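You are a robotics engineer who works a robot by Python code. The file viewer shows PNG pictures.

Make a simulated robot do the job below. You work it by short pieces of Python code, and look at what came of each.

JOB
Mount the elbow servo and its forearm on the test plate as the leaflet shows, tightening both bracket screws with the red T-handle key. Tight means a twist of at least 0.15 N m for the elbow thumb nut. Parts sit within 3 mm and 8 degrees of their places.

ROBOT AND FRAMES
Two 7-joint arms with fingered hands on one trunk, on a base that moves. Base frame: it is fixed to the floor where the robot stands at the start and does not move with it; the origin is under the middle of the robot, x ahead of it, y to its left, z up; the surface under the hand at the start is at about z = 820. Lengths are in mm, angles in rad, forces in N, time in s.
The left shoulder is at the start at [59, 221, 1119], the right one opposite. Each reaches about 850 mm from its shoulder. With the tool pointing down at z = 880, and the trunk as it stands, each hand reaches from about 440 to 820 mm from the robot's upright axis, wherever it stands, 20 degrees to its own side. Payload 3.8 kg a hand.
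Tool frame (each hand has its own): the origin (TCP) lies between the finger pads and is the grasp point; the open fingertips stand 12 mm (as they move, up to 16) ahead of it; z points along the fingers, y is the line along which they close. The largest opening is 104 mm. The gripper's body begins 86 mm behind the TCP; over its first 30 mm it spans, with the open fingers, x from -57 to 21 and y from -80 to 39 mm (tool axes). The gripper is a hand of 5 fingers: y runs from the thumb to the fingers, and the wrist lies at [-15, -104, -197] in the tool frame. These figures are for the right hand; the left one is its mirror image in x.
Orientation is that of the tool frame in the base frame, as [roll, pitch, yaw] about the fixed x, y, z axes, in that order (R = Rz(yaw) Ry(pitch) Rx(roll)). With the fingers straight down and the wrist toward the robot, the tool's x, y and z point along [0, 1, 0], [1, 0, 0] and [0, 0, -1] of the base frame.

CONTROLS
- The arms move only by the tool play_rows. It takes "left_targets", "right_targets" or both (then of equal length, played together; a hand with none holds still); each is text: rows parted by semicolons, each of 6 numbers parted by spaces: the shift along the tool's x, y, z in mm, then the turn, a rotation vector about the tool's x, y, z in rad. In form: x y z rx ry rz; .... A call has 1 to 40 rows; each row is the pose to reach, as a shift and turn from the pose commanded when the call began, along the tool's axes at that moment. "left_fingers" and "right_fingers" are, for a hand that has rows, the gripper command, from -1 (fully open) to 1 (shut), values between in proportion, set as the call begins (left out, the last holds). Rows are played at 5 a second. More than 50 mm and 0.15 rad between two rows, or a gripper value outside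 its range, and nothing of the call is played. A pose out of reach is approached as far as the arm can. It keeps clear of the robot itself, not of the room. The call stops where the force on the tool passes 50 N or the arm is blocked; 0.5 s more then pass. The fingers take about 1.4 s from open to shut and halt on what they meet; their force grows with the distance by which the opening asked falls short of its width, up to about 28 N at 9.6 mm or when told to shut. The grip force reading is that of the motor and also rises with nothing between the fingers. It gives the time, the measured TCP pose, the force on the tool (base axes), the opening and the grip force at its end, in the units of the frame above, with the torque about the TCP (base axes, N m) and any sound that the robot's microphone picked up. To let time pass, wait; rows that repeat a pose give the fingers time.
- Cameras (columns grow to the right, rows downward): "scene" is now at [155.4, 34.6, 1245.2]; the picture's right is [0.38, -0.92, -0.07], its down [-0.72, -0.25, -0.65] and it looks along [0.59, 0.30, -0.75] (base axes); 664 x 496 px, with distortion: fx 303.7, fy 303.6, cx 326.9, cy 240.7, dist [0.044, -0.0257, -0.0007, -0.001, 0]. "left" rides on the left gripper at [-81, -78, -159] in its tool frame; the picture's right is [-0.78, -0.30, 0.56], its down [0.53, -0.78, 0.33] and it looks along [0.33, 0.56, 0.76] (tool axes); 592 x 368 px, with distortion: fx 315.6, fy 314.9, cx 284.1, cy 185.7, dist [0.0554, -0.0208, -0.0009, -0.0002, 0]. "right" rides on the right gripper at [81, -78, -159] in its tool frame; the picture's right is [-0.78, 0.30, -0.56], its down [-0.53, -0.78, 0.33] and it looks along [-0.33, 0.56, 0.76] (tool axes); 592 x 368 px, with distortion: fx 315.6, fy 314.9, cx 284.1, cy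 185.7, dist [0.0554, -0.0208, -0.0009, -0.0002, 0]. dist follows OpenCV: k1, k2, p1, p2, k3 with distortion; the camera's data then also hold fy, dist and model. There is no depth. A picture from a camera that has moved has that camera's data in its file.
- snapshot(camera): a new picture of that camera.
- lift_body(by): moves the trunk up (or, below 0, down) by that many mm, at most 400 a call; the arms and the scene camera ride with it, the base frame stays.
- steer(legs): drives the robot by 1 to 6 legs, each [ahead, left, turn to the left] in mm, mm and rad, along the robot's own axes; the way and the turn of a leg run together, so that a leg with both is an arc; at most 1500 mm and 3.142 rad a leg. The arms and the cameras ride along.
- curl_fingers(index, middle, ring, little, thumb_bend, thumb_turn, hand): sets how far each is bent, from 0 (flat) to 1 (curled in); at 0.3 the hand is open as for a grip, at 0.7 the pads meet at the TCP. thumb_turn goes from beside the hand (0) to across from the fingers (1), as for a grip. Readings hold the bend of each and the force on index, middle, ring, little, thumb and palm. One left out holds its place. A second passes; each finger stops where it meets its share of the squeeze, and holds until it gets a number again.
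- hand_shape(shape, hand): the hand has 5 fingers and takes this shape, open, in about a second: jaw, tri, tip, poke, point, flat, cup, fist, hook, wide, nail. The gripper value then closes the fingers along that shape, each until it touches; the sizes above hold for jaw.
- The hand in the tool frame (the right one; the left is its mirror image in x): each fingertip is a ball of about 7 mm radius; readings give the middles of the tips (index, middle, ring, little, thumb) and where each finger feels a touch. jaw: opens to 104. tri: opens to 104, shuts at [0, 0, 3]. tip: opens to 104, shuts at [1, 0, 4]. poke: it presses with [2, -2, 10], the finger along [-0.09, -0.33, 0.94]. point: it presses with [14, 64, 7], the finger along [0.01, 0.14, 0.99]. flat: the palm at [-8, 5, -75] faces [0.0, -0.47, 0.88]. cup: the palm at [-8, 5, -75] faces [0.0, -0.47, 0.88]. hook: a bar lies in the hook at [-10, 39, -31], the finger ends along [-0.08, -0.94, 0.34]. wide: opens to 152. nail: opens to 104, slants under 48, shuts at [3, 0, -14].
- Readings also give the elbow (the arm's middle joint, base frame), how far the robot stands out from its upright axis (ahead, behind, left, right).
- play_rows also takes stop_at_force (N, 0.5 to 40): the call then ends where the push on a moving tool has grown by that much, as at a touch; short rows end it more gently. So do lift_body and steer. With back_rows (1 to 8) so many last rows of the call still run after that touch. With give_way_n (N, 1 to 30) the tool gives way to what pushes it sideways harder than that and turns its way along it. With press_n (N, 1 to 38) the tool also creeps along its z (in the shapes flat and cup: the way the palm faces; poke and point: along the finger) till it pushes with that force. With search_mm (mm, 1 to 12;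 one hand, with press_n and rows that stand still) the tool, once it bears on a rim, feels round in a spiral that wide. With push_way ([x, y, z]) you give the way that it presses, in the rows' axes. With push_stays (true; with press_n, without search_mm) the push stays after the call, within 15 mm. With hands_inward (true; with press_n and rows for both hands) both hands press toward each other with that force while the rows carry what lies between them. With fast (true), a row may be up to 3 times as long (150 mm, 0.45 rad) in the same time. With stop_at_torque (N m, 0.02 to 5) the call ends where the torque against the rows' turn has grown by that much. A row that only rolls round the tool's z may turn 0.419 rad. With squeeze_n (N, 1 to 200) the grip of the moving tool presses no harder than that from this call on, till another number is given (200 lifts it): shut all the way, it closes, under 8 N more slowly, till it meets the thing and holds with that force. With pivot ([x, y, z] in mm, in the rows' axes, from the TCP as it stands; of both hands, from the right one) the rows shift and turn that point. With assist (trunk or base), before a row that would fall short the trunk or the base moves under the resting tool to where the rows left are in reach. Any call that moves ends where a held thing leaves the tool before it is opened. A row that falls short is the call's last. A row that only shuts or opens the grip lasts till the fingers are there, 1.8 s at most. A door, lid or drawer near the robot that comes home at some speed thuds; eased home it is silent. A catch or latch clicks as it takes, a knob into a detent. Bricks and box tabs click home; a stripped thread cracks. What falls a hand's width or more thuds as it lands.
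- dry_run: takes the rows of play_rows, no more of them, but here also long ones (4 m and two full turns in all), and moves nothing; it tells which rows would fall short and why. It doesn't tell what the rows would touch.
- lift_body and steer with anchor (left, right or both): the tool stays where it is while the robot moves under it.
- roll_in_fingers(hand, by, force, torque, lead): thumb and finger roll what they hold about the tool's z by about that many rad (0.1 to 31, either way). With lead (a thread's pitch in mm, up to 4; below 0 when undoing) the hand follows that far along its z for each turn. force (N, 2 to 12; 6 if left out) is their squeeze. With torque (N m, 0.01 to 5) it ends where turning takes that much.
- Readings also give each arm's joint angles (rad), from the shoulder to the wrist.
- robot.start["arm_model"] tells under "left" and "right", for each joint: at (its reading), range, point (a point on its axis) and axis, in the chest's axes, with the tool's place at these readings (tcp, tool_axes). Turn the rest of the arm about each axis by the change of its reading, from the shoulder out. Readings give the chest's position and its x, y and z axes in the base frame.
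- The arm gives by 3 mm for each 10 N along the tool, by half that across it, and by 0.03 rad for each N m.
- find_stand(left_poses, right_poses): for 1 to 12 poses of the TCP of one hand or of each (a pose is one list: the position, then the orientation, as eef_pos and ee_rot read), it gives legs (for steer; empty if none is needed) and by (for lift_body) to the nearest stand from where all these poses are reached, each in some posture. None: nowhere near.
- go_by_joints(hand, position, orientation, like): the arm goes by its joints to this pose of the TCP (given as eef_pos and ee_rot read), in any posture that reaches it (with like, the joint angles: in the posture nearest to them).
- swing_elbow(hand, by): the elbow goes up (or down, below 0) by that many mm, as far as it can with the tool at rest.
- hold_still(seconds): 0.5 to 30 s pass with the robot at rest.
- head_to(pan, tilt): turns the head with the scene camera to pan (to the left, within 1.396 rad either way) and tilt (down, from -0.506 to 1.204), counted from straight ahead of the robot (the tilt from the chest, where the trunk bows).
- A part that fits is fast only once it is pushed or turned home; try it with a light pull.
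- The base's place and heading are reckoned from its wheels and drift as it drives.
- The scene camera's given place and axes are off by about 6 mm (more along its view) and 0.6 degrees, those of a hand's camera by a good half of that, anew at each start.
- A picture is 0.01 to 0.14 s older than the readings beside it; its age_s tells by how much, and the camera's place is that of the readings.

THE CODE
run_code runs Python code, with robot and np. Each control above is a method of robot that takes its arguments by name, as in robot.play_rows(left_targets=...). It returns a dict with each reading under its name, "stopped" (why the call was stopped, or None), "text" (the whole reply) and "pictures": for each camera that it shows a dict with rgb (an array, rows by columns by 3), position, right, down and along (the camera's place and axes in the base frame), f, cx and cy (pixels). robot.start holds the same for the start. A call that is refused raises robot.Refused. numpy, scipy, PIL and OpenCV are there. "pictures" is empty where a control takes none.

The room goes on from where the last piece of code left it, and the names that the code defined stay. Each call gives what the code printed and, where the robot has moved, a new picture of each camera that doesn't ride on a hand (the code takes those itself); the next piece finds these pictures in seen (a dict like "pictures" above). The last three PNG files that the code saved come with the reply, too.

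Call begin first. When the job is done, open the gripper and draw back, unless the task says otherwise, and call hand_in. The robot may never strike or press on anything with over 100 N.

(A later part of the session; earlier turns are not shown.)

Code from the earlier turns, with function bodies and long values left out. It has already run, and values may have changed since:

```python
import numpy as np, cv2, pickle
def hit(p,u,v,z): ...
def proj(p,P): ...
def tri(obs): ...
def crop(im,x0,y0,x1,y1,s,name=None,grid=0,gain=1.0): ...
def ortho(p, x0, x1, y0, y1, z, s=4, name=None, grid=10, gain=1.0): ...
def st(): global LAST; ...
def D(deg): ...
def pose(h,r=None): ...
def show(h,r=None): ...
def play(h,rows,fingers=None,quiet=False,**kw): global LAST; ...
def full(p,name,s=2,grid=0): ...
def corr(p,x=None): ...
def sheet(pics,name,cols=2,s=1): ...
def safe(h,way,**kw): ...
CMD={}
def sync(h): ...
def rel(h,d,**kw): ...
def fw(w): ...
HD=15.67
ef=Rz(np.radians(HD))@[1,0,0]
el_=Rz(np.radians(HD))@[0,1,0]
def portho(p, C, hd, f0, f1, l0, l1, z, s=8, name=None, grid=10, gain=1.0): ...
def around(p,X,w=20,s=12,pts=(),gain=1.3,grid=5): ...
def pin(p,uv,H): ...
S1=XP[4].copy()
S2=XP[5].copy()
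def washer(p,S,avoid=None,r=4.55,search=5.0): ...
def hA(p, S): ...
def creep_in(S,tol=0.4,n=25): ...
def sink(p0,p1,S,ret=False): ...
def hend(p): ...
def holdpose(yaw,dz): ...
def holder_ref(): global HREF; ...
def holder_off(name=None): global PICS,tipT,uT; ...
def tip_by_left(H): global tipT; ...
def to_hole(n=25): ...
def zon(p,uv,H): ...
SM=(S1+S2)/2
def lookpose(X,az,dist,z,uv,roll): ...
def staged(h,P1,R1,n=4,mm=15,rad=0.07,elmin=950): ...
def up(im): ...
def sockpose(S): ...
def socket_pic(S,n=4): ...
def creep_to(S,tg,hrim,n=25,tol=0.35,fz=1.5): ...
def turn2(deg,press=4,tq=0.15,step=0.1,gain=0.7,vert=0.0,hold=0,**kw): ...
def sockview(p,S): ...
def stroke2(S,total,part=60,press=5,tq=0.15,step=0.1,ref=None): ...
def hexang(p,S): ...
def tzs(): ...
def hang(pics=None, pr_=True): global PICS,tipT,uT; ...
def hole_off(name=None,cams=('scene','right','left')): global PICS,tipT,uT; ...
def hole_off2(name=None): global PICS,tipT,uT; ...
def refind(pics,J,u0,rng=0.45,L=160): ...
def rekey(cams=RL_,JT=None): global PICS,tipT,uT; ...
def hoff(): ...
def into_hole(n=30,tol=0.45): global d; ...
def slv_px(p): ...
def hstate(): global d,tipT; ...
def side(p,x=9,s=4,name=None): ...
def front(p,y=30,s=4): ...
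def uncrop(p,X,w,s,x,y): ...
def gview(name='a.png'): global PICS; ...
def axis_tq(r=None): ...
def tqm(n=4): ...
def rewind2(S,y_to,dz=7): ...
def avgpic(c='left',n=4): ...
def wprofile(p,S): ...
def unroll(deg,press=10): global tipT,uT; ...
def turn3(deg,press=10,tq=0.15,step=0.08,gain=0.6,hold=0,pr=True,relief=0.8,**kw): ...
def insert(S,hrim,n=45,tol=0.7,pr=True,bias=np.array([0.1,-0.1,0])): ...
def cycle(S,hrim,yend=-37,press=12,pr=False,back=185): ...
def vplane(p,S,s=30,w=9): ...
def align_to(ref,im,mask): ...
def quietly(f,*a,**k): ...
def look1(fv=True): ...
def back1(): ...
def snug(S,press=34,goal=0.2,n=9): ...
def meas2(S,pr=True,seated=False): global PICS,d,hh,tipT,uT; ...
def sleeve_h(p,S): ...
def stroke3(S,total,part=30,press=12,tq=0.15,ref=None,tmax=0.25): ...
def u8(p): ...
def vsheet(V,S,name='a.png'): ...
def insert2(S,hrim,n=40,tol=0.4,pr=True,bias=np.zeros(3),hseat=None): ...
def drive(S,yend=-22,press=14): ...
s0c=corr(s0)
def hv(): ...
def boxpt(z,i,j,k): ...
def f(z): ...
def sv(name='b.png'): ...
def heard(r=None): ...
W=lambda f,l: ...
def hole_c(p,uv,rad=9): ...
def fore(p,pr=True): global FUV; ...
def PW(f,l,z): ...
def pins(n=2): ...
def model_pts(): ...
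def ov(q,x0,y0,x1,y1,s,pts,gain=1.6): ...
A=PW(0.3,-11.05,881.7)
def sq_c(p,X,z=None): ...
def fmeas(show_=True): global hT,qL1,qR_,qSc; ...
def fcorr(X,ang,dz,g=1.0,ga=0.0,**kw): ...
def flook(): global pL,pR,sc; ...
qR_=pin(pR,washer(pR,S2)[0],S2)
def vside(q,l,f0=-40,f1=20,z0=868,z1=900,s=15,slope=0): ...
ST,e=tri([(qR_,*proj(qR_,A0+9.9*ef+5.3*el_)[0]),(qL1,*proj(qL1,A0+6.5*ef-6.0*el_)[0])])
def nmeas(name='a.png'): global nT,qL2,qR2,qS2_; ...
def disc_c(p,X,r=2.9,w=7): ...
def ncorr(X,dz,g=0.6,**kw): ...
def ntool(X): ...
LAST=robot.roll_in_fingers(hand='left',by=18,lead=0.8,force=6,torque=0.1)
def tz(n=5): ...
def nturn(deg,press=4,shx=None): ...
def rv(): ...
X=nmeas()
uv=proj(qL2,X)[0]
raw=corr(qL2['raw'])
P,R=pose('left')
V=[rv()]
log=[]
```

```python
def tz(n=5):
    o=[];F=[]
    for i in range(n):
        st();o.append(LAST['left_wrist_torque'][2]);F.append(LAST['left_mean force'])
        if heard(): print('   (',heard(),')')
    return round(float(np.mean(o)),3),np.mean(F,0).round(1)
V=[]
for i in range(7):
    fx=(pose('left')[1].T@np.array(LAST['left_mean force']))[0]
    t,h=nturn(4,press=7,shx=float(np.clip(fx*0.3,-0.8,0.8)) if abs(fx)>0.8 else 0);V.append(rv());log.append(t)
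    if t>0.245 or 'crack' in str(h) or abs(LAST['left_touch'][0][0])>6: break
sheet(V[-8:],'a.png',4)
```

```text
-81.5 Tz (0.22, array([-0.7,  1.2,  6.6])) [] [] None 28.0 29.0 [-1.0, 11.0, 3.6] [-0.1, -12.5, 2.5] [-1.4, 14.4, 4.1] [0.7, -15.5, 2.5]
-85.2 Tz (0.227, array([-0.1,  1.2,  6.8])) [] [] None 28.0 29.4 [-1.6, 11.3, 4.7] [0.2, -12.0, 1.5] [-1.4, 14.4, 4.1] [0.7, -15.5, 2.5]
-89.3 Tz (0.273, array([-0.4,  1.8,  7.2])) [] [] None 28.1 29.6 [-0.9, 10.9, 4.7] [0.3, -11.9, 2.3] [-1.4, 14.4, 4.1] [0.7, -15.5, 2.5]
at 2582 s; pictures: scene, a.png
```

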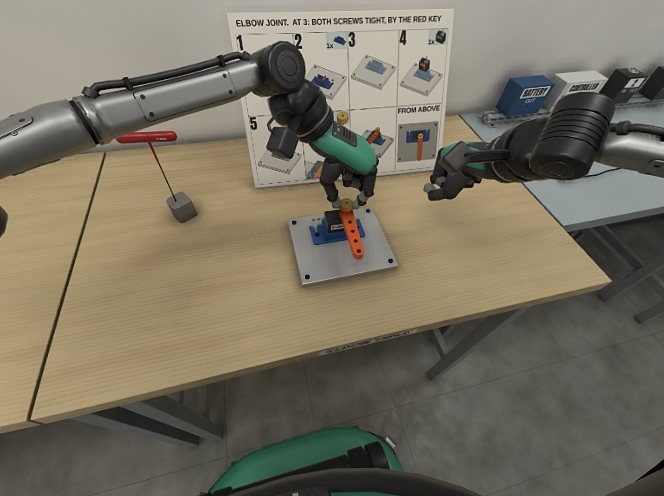

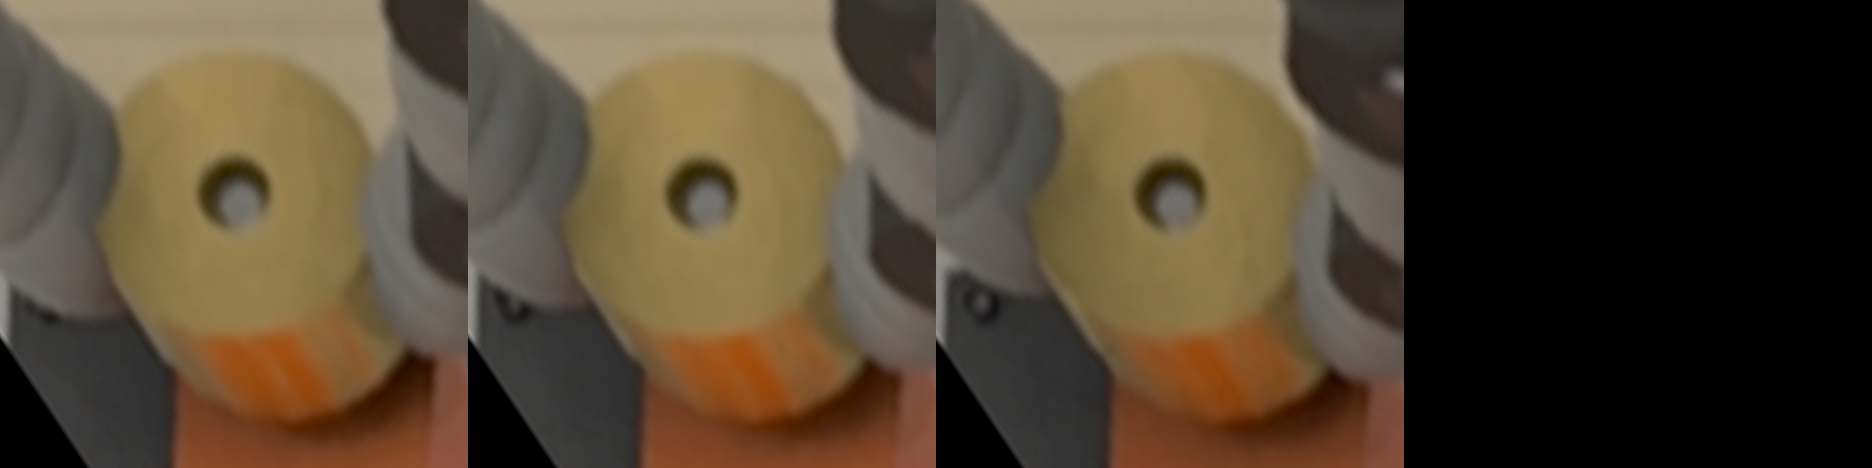

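```python
t,h=nturn(-5,press=4,shx=0)
if t>0.1: t,h=nturn(-3,press=3,shx=0)
play('left',[np.zeros(6)]*4,fw(34),True);print('open',heard());st();print(heard());sync('left');P,R=CMD['left']
safe('left',[(P+[0,0,22],None),(np.r_[498.0,-25,930],D(-72))],mm=5,rad=0.06,quiet=True,stop_at_force=3);print('up',heard())
nT=np.array([0,0,22.]);X=nmeas(None);print(heard())
play('left',[np.zeros(6)]*4,fw(3),True);print(heard())
sync('left');r=rel('left',[0,0,-20],mm=1.0,g=0,quiet=True,stop_at_force=3);show('left');print('touch',heard(r))
r=play('left',[np.zeros(6)]*6,None,True,press_n=7);show('left');print('press',heard(r));st();print(LAST['left_mean force'],heard())
```

```text
-84.8 Tz (0.15, array([-0.4,  1.1,  4.4])) [] [] None 27.0 28.1 [-0.4, 11.4, 4.8] [0.8, -11.7, 2.4] [-1.4, 14.4, 4.1] [1.7, -15.5, 1.4]
-81.9 Tz (0.058, array([0.2, 0.4, 3.1])) [] [] None 26.1 26.4 [-1.2, 10.7, 4.6] [0.3, -10.7, 2.5] [-1.4, 14.4, 4.1] [0.4, -16.1, 1.5]
open []
[]
up []
t=2594.4 off f=-0.82 l=0.11 top=907.8 e=[0.04, 0.04] dia 5.53 5.66 nT=[-1.3  1.1 21.4] F=[-0.36, -0.2, -0.22] ff=(0.1, 0.1)
[]
[]
[left] t=2599.2 P=[498.3 -23.8 920.5] yaw=-72.0 tilt=0.2 F=[0.4, 0.8, 2.0] T=[-0.01, -0.03, 0.03] w=4.4 ff=[1.8, 0.1, 0.0, 0.0, 0.0, 0.1] el=[259.4, 325.9, 1137.5] stop=stopped in row 11 (left hand): the force on the tool changed by as much as was asked; the commanded pose now lies on the row's line, as far along as the tool got
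touch ['heard: snap']
[left] t=2600.6 P=[498.1 -24.3 920.3] yaw=-72.0 tilt=0.3 F=[0.1, 1.0, 5.9] T=[-0.05, 0.02, 0.0] w=3.7 ff=[6.7, 0.1, 0.0, 0.1, 0.0, 0.0] el=[259.2, 323.5, 1133.5] stop=None
press []
[-0.06, 0.67, 7.49] ['heard: pop']
at 2601 s; pictures: scene
```

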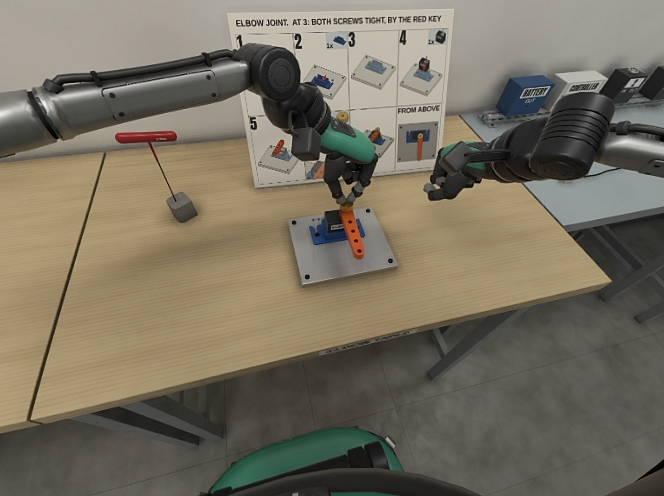

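```python
sync('left');r=rel('left',[0,0,12],mm=2,g=0,quiet=True);print('lift',heard(r));st();print(heard())
r=rel('left',12.5*el_+1.0*ef,mm=3,g=0,quiet=True);print(heard(r));show('left')
r=rel('left',[0,0,-16],mm=0.8,g=0,quiet=True,stop_at_force=3);show('left');print('touch',heard(r),LAST['left_touch']);LAST=robot.hold_still(seconds=2);print(LAST['left_mean force'],heard())
pL=u8(avgpic('left',2));pR=u8(avgpic('right',2));sheet([around(q,np.r_[A[:2],903],50,7,gain=1.6,grid=0) for q in (pR,pL)],'a.png',2)
```

```text
lift []
[]
[]
[left] t=2604.4 P=[494.5 -11.5 928.6] yaw=-72.0 tilt=0.2 F=[-0.9, -0.7, -1.0] T=[-0.01, -0.03, -0.01] w=3.7 ff=[0.0, 0.0, 0.0, 0.0, 0.0, 0.1] el=[256.6, 335.9, 1138.8] stop=None
[left] t=2607.6 P=[496.  -12.4 922.2] yaw=-72.1 tilt=0.2 F=[0.1, -0.1, 1.0] T=[-0.01, -0.04, 0.0] w=3.8 ff=[1.2, 0.0, 0.0, 0.0, 0.0, 0.1] el=[255.1, 336.0, 1133.0] stop=stopped in row 13 (left hand): the force on the tool changed by as much as was asked; the commanded pose now lies on the row's line, as far along as the tool got
touch ['heard: snap'] [[-0.8, 10.0, 11.8], None, None, None, None]
[0.03, -0.28, 1.04] []
at 2610 s; pictures: scene, a.png
```

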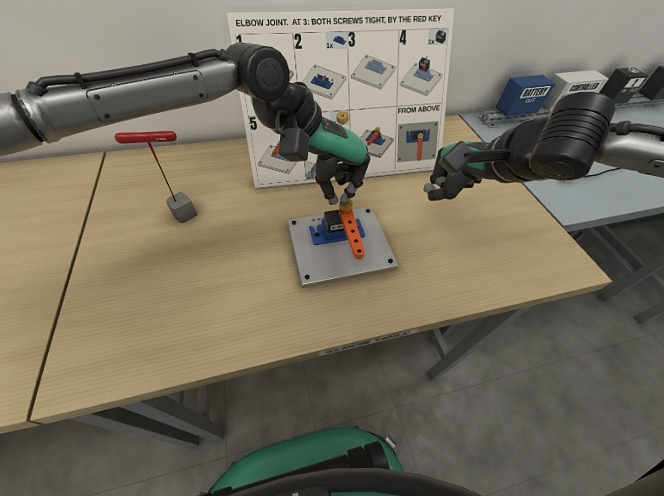

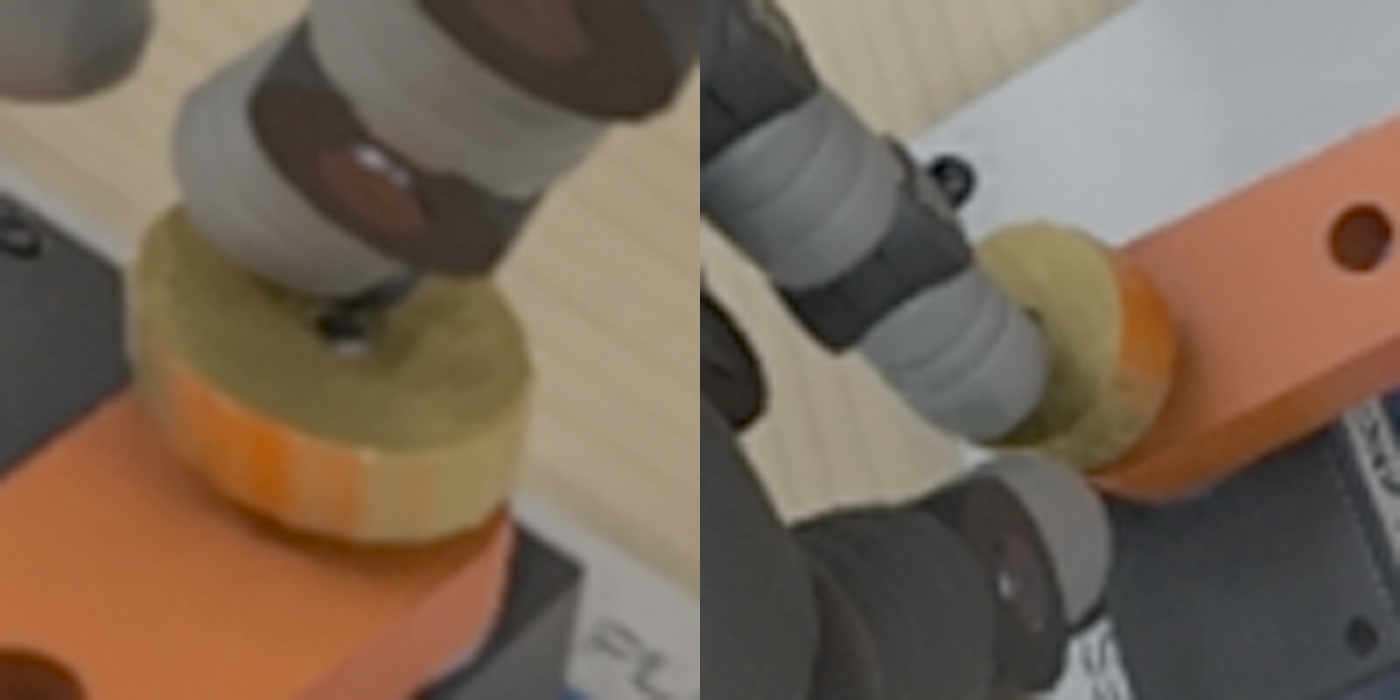

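```python
sync('left');r=rel('left',[0,0,8],mm=1.5,g=0,quiet=True);print('lift',heard(r));r=rel('left',[0,0,25],mm=5,quiet=True,fingers=fw(70));print(heard(r));LAST=robot.hold_still(seconds=3);print(heard());show('left')
pR=u8(avgpic('right',3));pL=u8(avgpic('left',3));pS=u8(avgpic('scene',3))
qR3=pin(pR,washer(pR,S2)[0],S2);qL3=pin(pL,washer(pL,S1)[0],S1);qS3=pin(pS,washer(pS,S1)[0],S1)
X=np.r_[ST[:2],908]
for it in range(3): a=disc_c(qR3,X);b=disc_c(qL3,X);X,e=tri([(qR3,*a[0]),(qL3,*b[0])])
print('nut',((X-A)@np.array([ef,el_]).T).round(2),X[2],e)
for s_ in (30,50,70,90):
    Y=np.r_[(A-s_*ef)[:2],893];ob=[]
    for q,rad in ((qR3,14),(qL3,9),(qS3,5)):
        uv=proj(q,Y)[0]
        if rad-2<uv[0]<q['rgb'].shape[1]-rad-1 and rad<uv[1]<q['rgb'].shape[0]-rad-1:
            try: ob.append((q,*hole_c(q,uv,min(rad,int(uv[0])))))
            except Exception: pass
    Y,e=tri(ob);print(s_,((Y-A)@np.array([ef,el_]).T).round(2),Y[2].round(2),e)
sheet([crop(qR_,0,10,140,190,5,gain=1.6,grid=10),crop(qR3,0,10,140,190,5,gain=1.6,grid=10)],'a.png',2);full(pL,'b.png')
sheet([portho(q,SM,HD,-100,40,-60,60,893,s=6,gain=1.3,grid=10) for q in (qL3,qS3)],'c.png',2)
```

```text
lift []
[]
[]
[left] t=2615.4 P=[495.3 -12.1 954.5] yaw=-72.0 tilt=0.2 F=[-0.7, -0.3, 0.2] T=[-0.01, 0.01, -0.02] w=70.0 ff=[0.0, 0.0, 0.1, 0.0, 0.0, 0.0] el=[257.7, 336.1, 1147.5] stop=None
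nut [-0.53  0.09] 907.6794559163806 [0.05, 0.05]
30 [-30.26   1.19] 893.14 [0.07, 0.12, 0.14]
50 [-50.1    1.06] 893.36 [0.81, 0.81]
70 [-70.12   2.8 ] 893.1 [0.22, 0.22]
90 [-89.86   0.39] 893.19 [0.01, 0.01]
at 2615 s; pictures: scene, a.png, b.png, c.png
```

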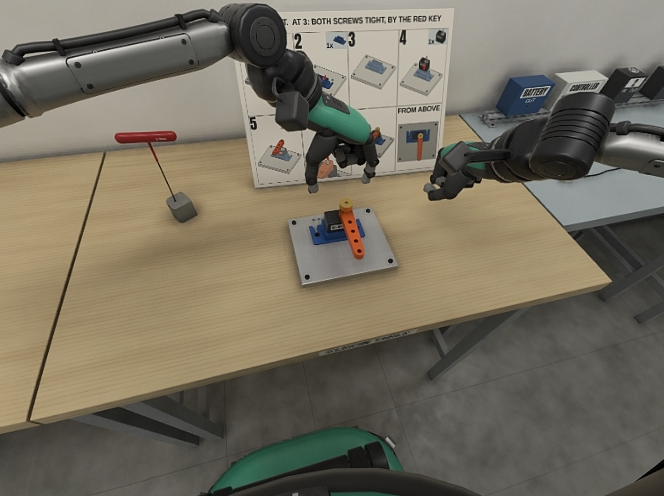

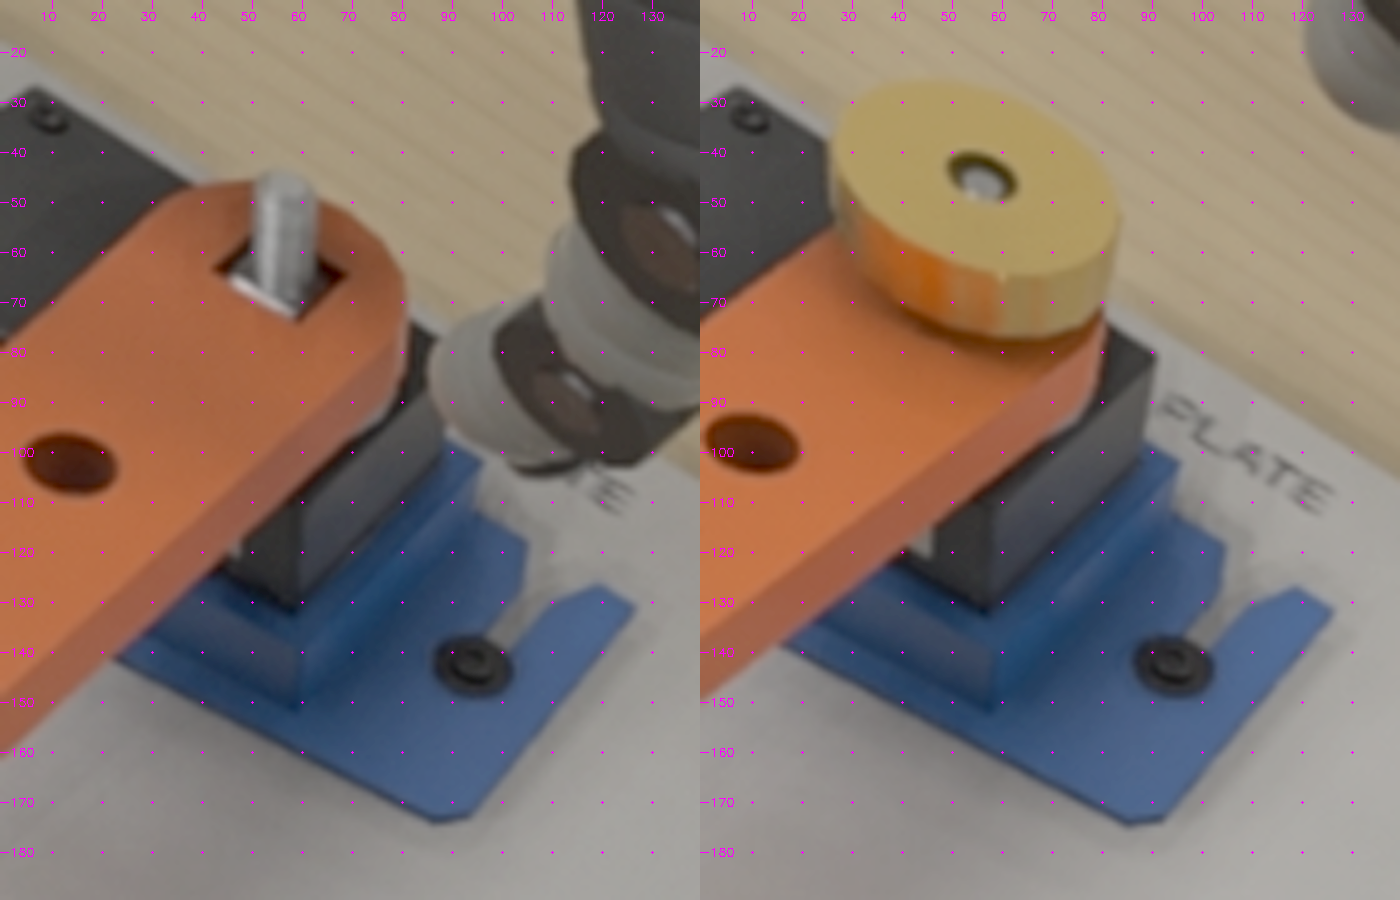

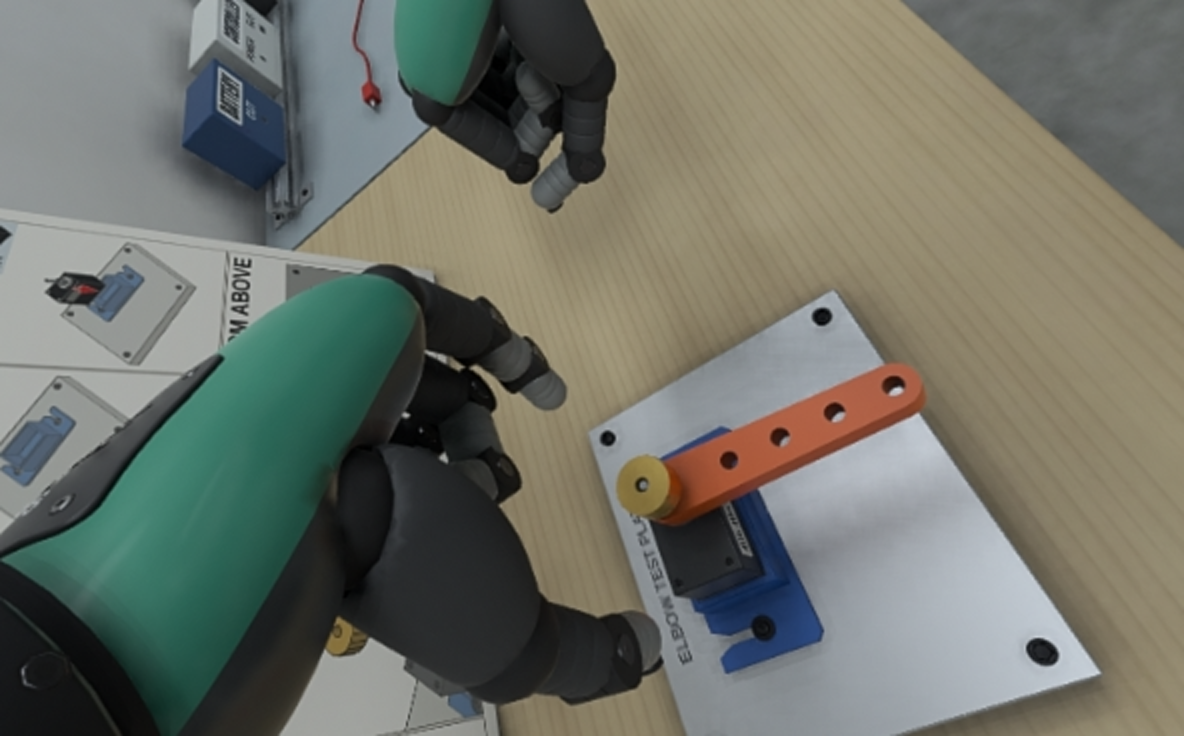

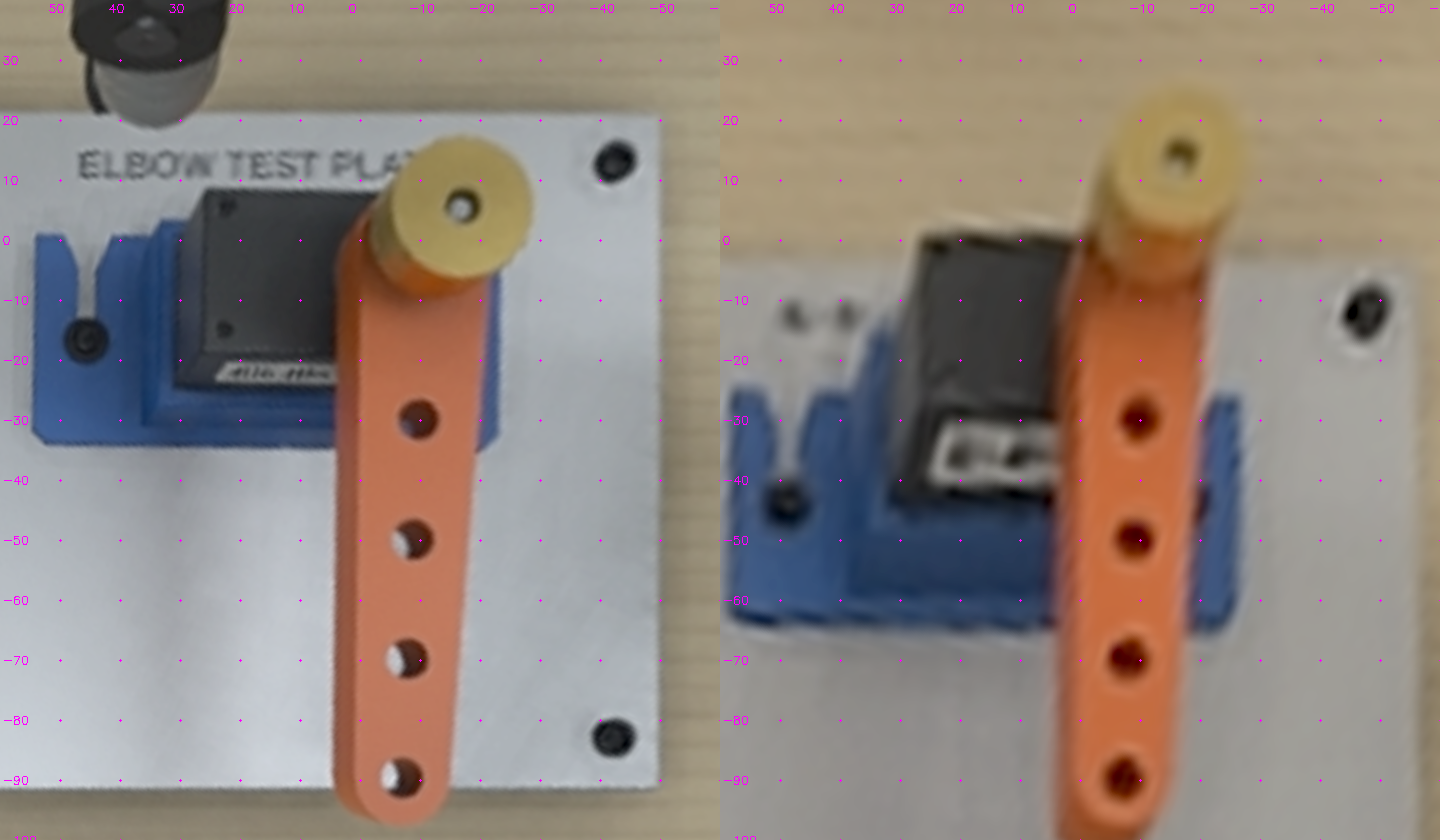

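```python
sync('left');r=rel('left',[0,0,40],mm=12,quiet=True);print(heard(r))
print(staged('left',np.array([400,150,1040.]),D(-30),n=2,mm=18,rad=0.08,elmin=980));print(heard())
sync('right');print(staged('right',np.array([470,-260,1000.]),D(20),n=2,mm=18,rad=0.08,elmin=980))
LAST=robot.hand_shape(shape='jaw',hand='right');LAST=robot.hand_shape(shape='jaw',hand='left');sync('left');sync('right')
print(staged('left',np.array([370,380,1060.]),D(-20),n=2,mm=18,rad=0.08,elmin=980))
play('left',[np.zeros(6)]*3,-1.0,True);play('right',[np.zeros(6)]*3,-1.0,True)
LAST=robot.head_to(pan=0.1,tilt=0.72);LAST=robot.hold_still(seconds=3);print(heard());show('left');show('right')
sc=u8(avgpic('scene',3));full(sc,'a.png')
sheet([ortho(p,250,760,-330,620,821,s=0.95,grid=0) for p in (s0c,sc)],'b.png',2)
sheet([around(sc,[490,-15,870],60,7,gain=1.3,grid=0),around(sc,[690,-170,900],60,7,gain=1.0,grid=0)],'c.png',2)
```

```text
[]
   [447.2, 69.3, 1015.5] el [201.3, 423.7, 1190.7] [1.799, 0.578, -1.548, 1.869, 1.581, -0.977, 0.159] None
   [400.7, 149.3, 1041.1] el [123.6, 480.8, 1208.9] [1.892, 0.887, -1.546, 2.176, 1.443, -1.086, 0.576] None
True
[]
   [489.1, -221.6, 954.3] el [149.3, -488.2, 1199.0] [1.164, 1.81, -1.147, 2.351, 1.162, -0.876, 0.73] None
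   [470.4, -258.4, 1000.6] el [103.6, -486.9, 1212.5] [1.255, 1.983, -1.089, 2.344, 1.503, -0.897, 0.417] None
True
   [384.9, 264.9, 1050.2] el [32.4, 514.5, 1186.9] [1.864, 1.218, -1.477, 2.196, 1.573, -1.122, 0.311] None
   [368.8, 381.0, 1060.4] el [-30.9, 517.2, 1174.6] [1.822, 1.449, -1.412, 2.072, 1.709, -1.164, 0.021] None
True
[]
[left] t=2649.9 P=[ 368.8  380.8 1060.7] yaw=-20.1 tilt=0.2 F=[0.0, 0.0, -0.6] T=[-0.03, -0.01, 0.0] w=97.8 ff=[0.0, 0.1, 0.0, 0.0, 0.0, 0.1] el=[-30.9, 517.2, 1174.6] stop=None
[right] t=2649.9 P=[ 470.4 -258.5 1000.4] yaw=20.3 tilt=0.2 F=[0.0, 0.2, -0.9] T=[-0.02, -0.01, 0.0] w=97.5 ff=[0.0, 0.0, 0.0, 0.0, 0.1, 0.0] el=[103.6, -486.9, 1212.5] stop=None
at 2651 s; pictures: scene, a.png, b.png, c.png
```

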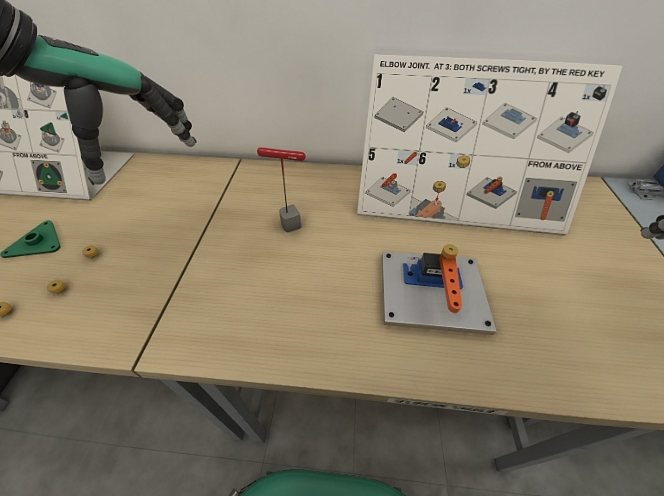

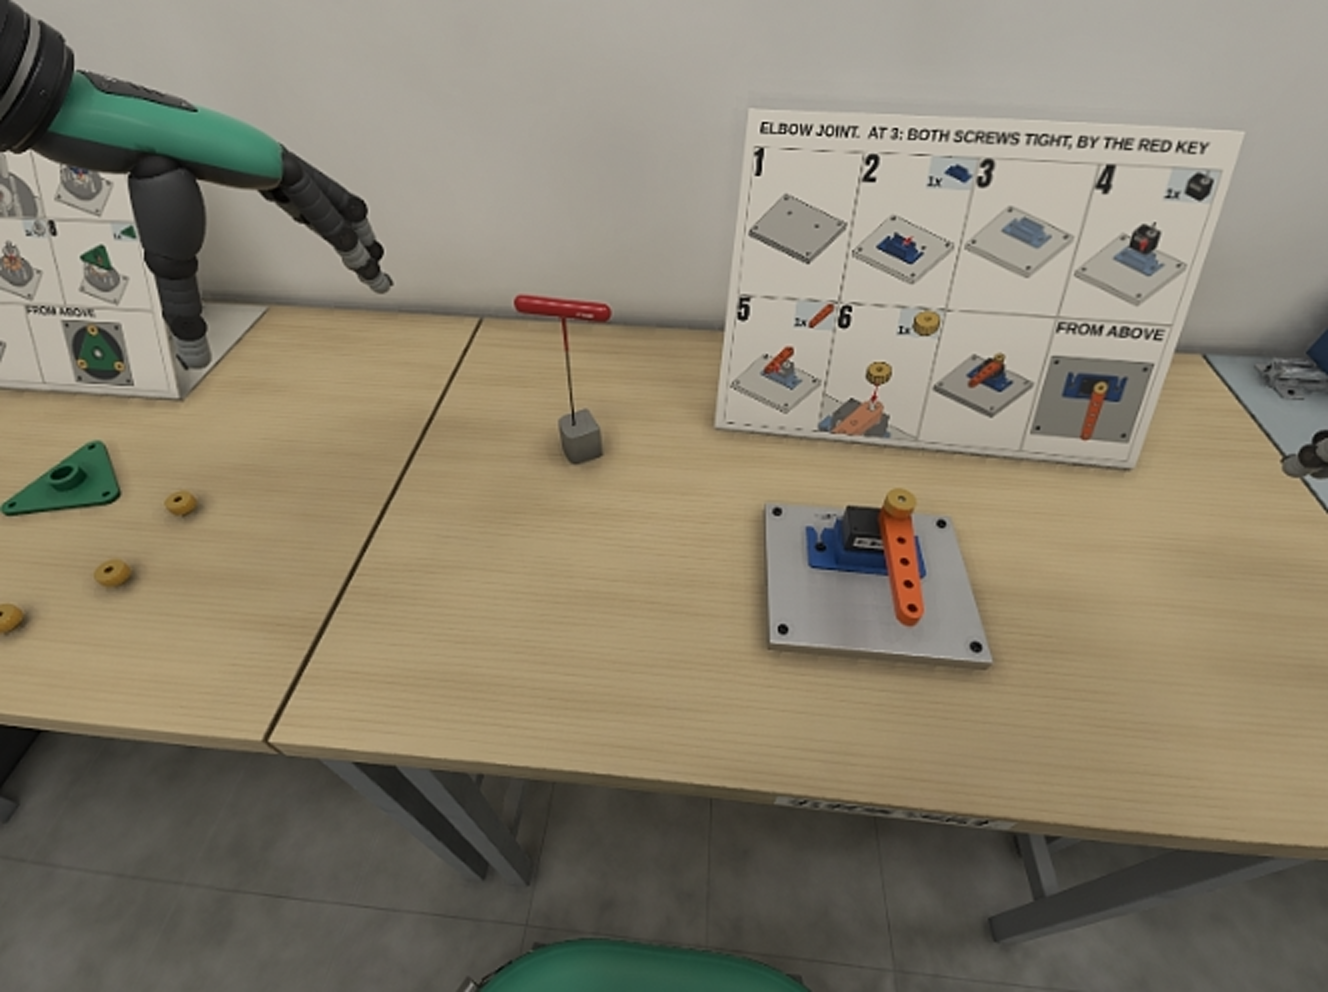

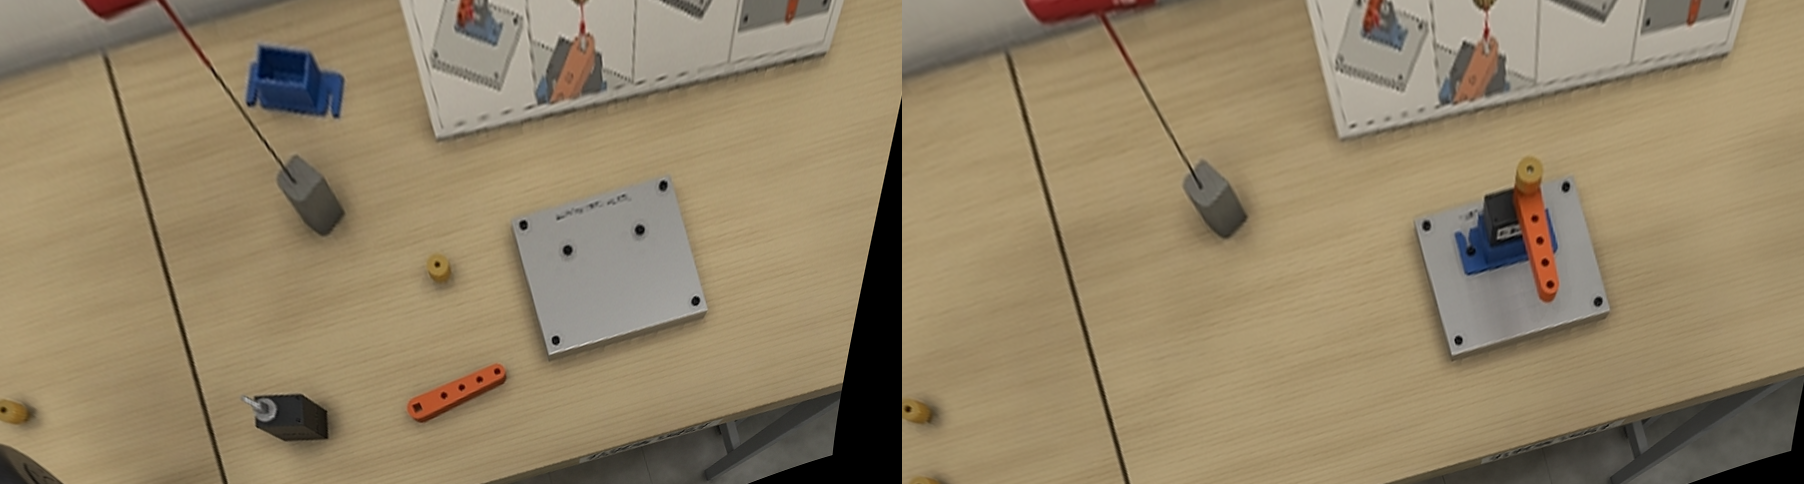

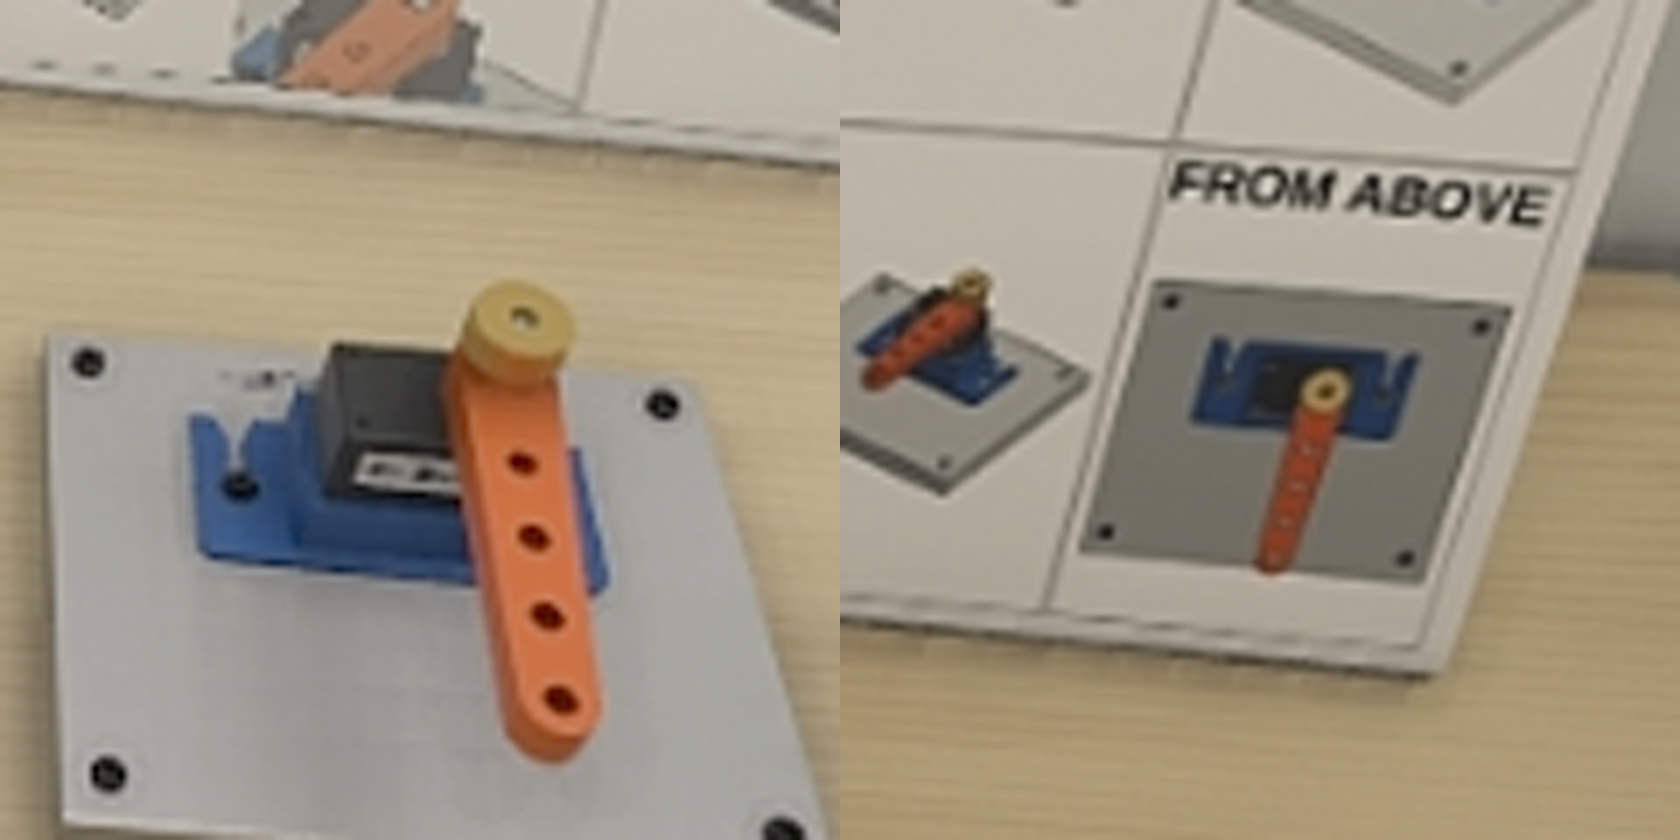

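Request:
hand_in()

```text
Handed in.
```

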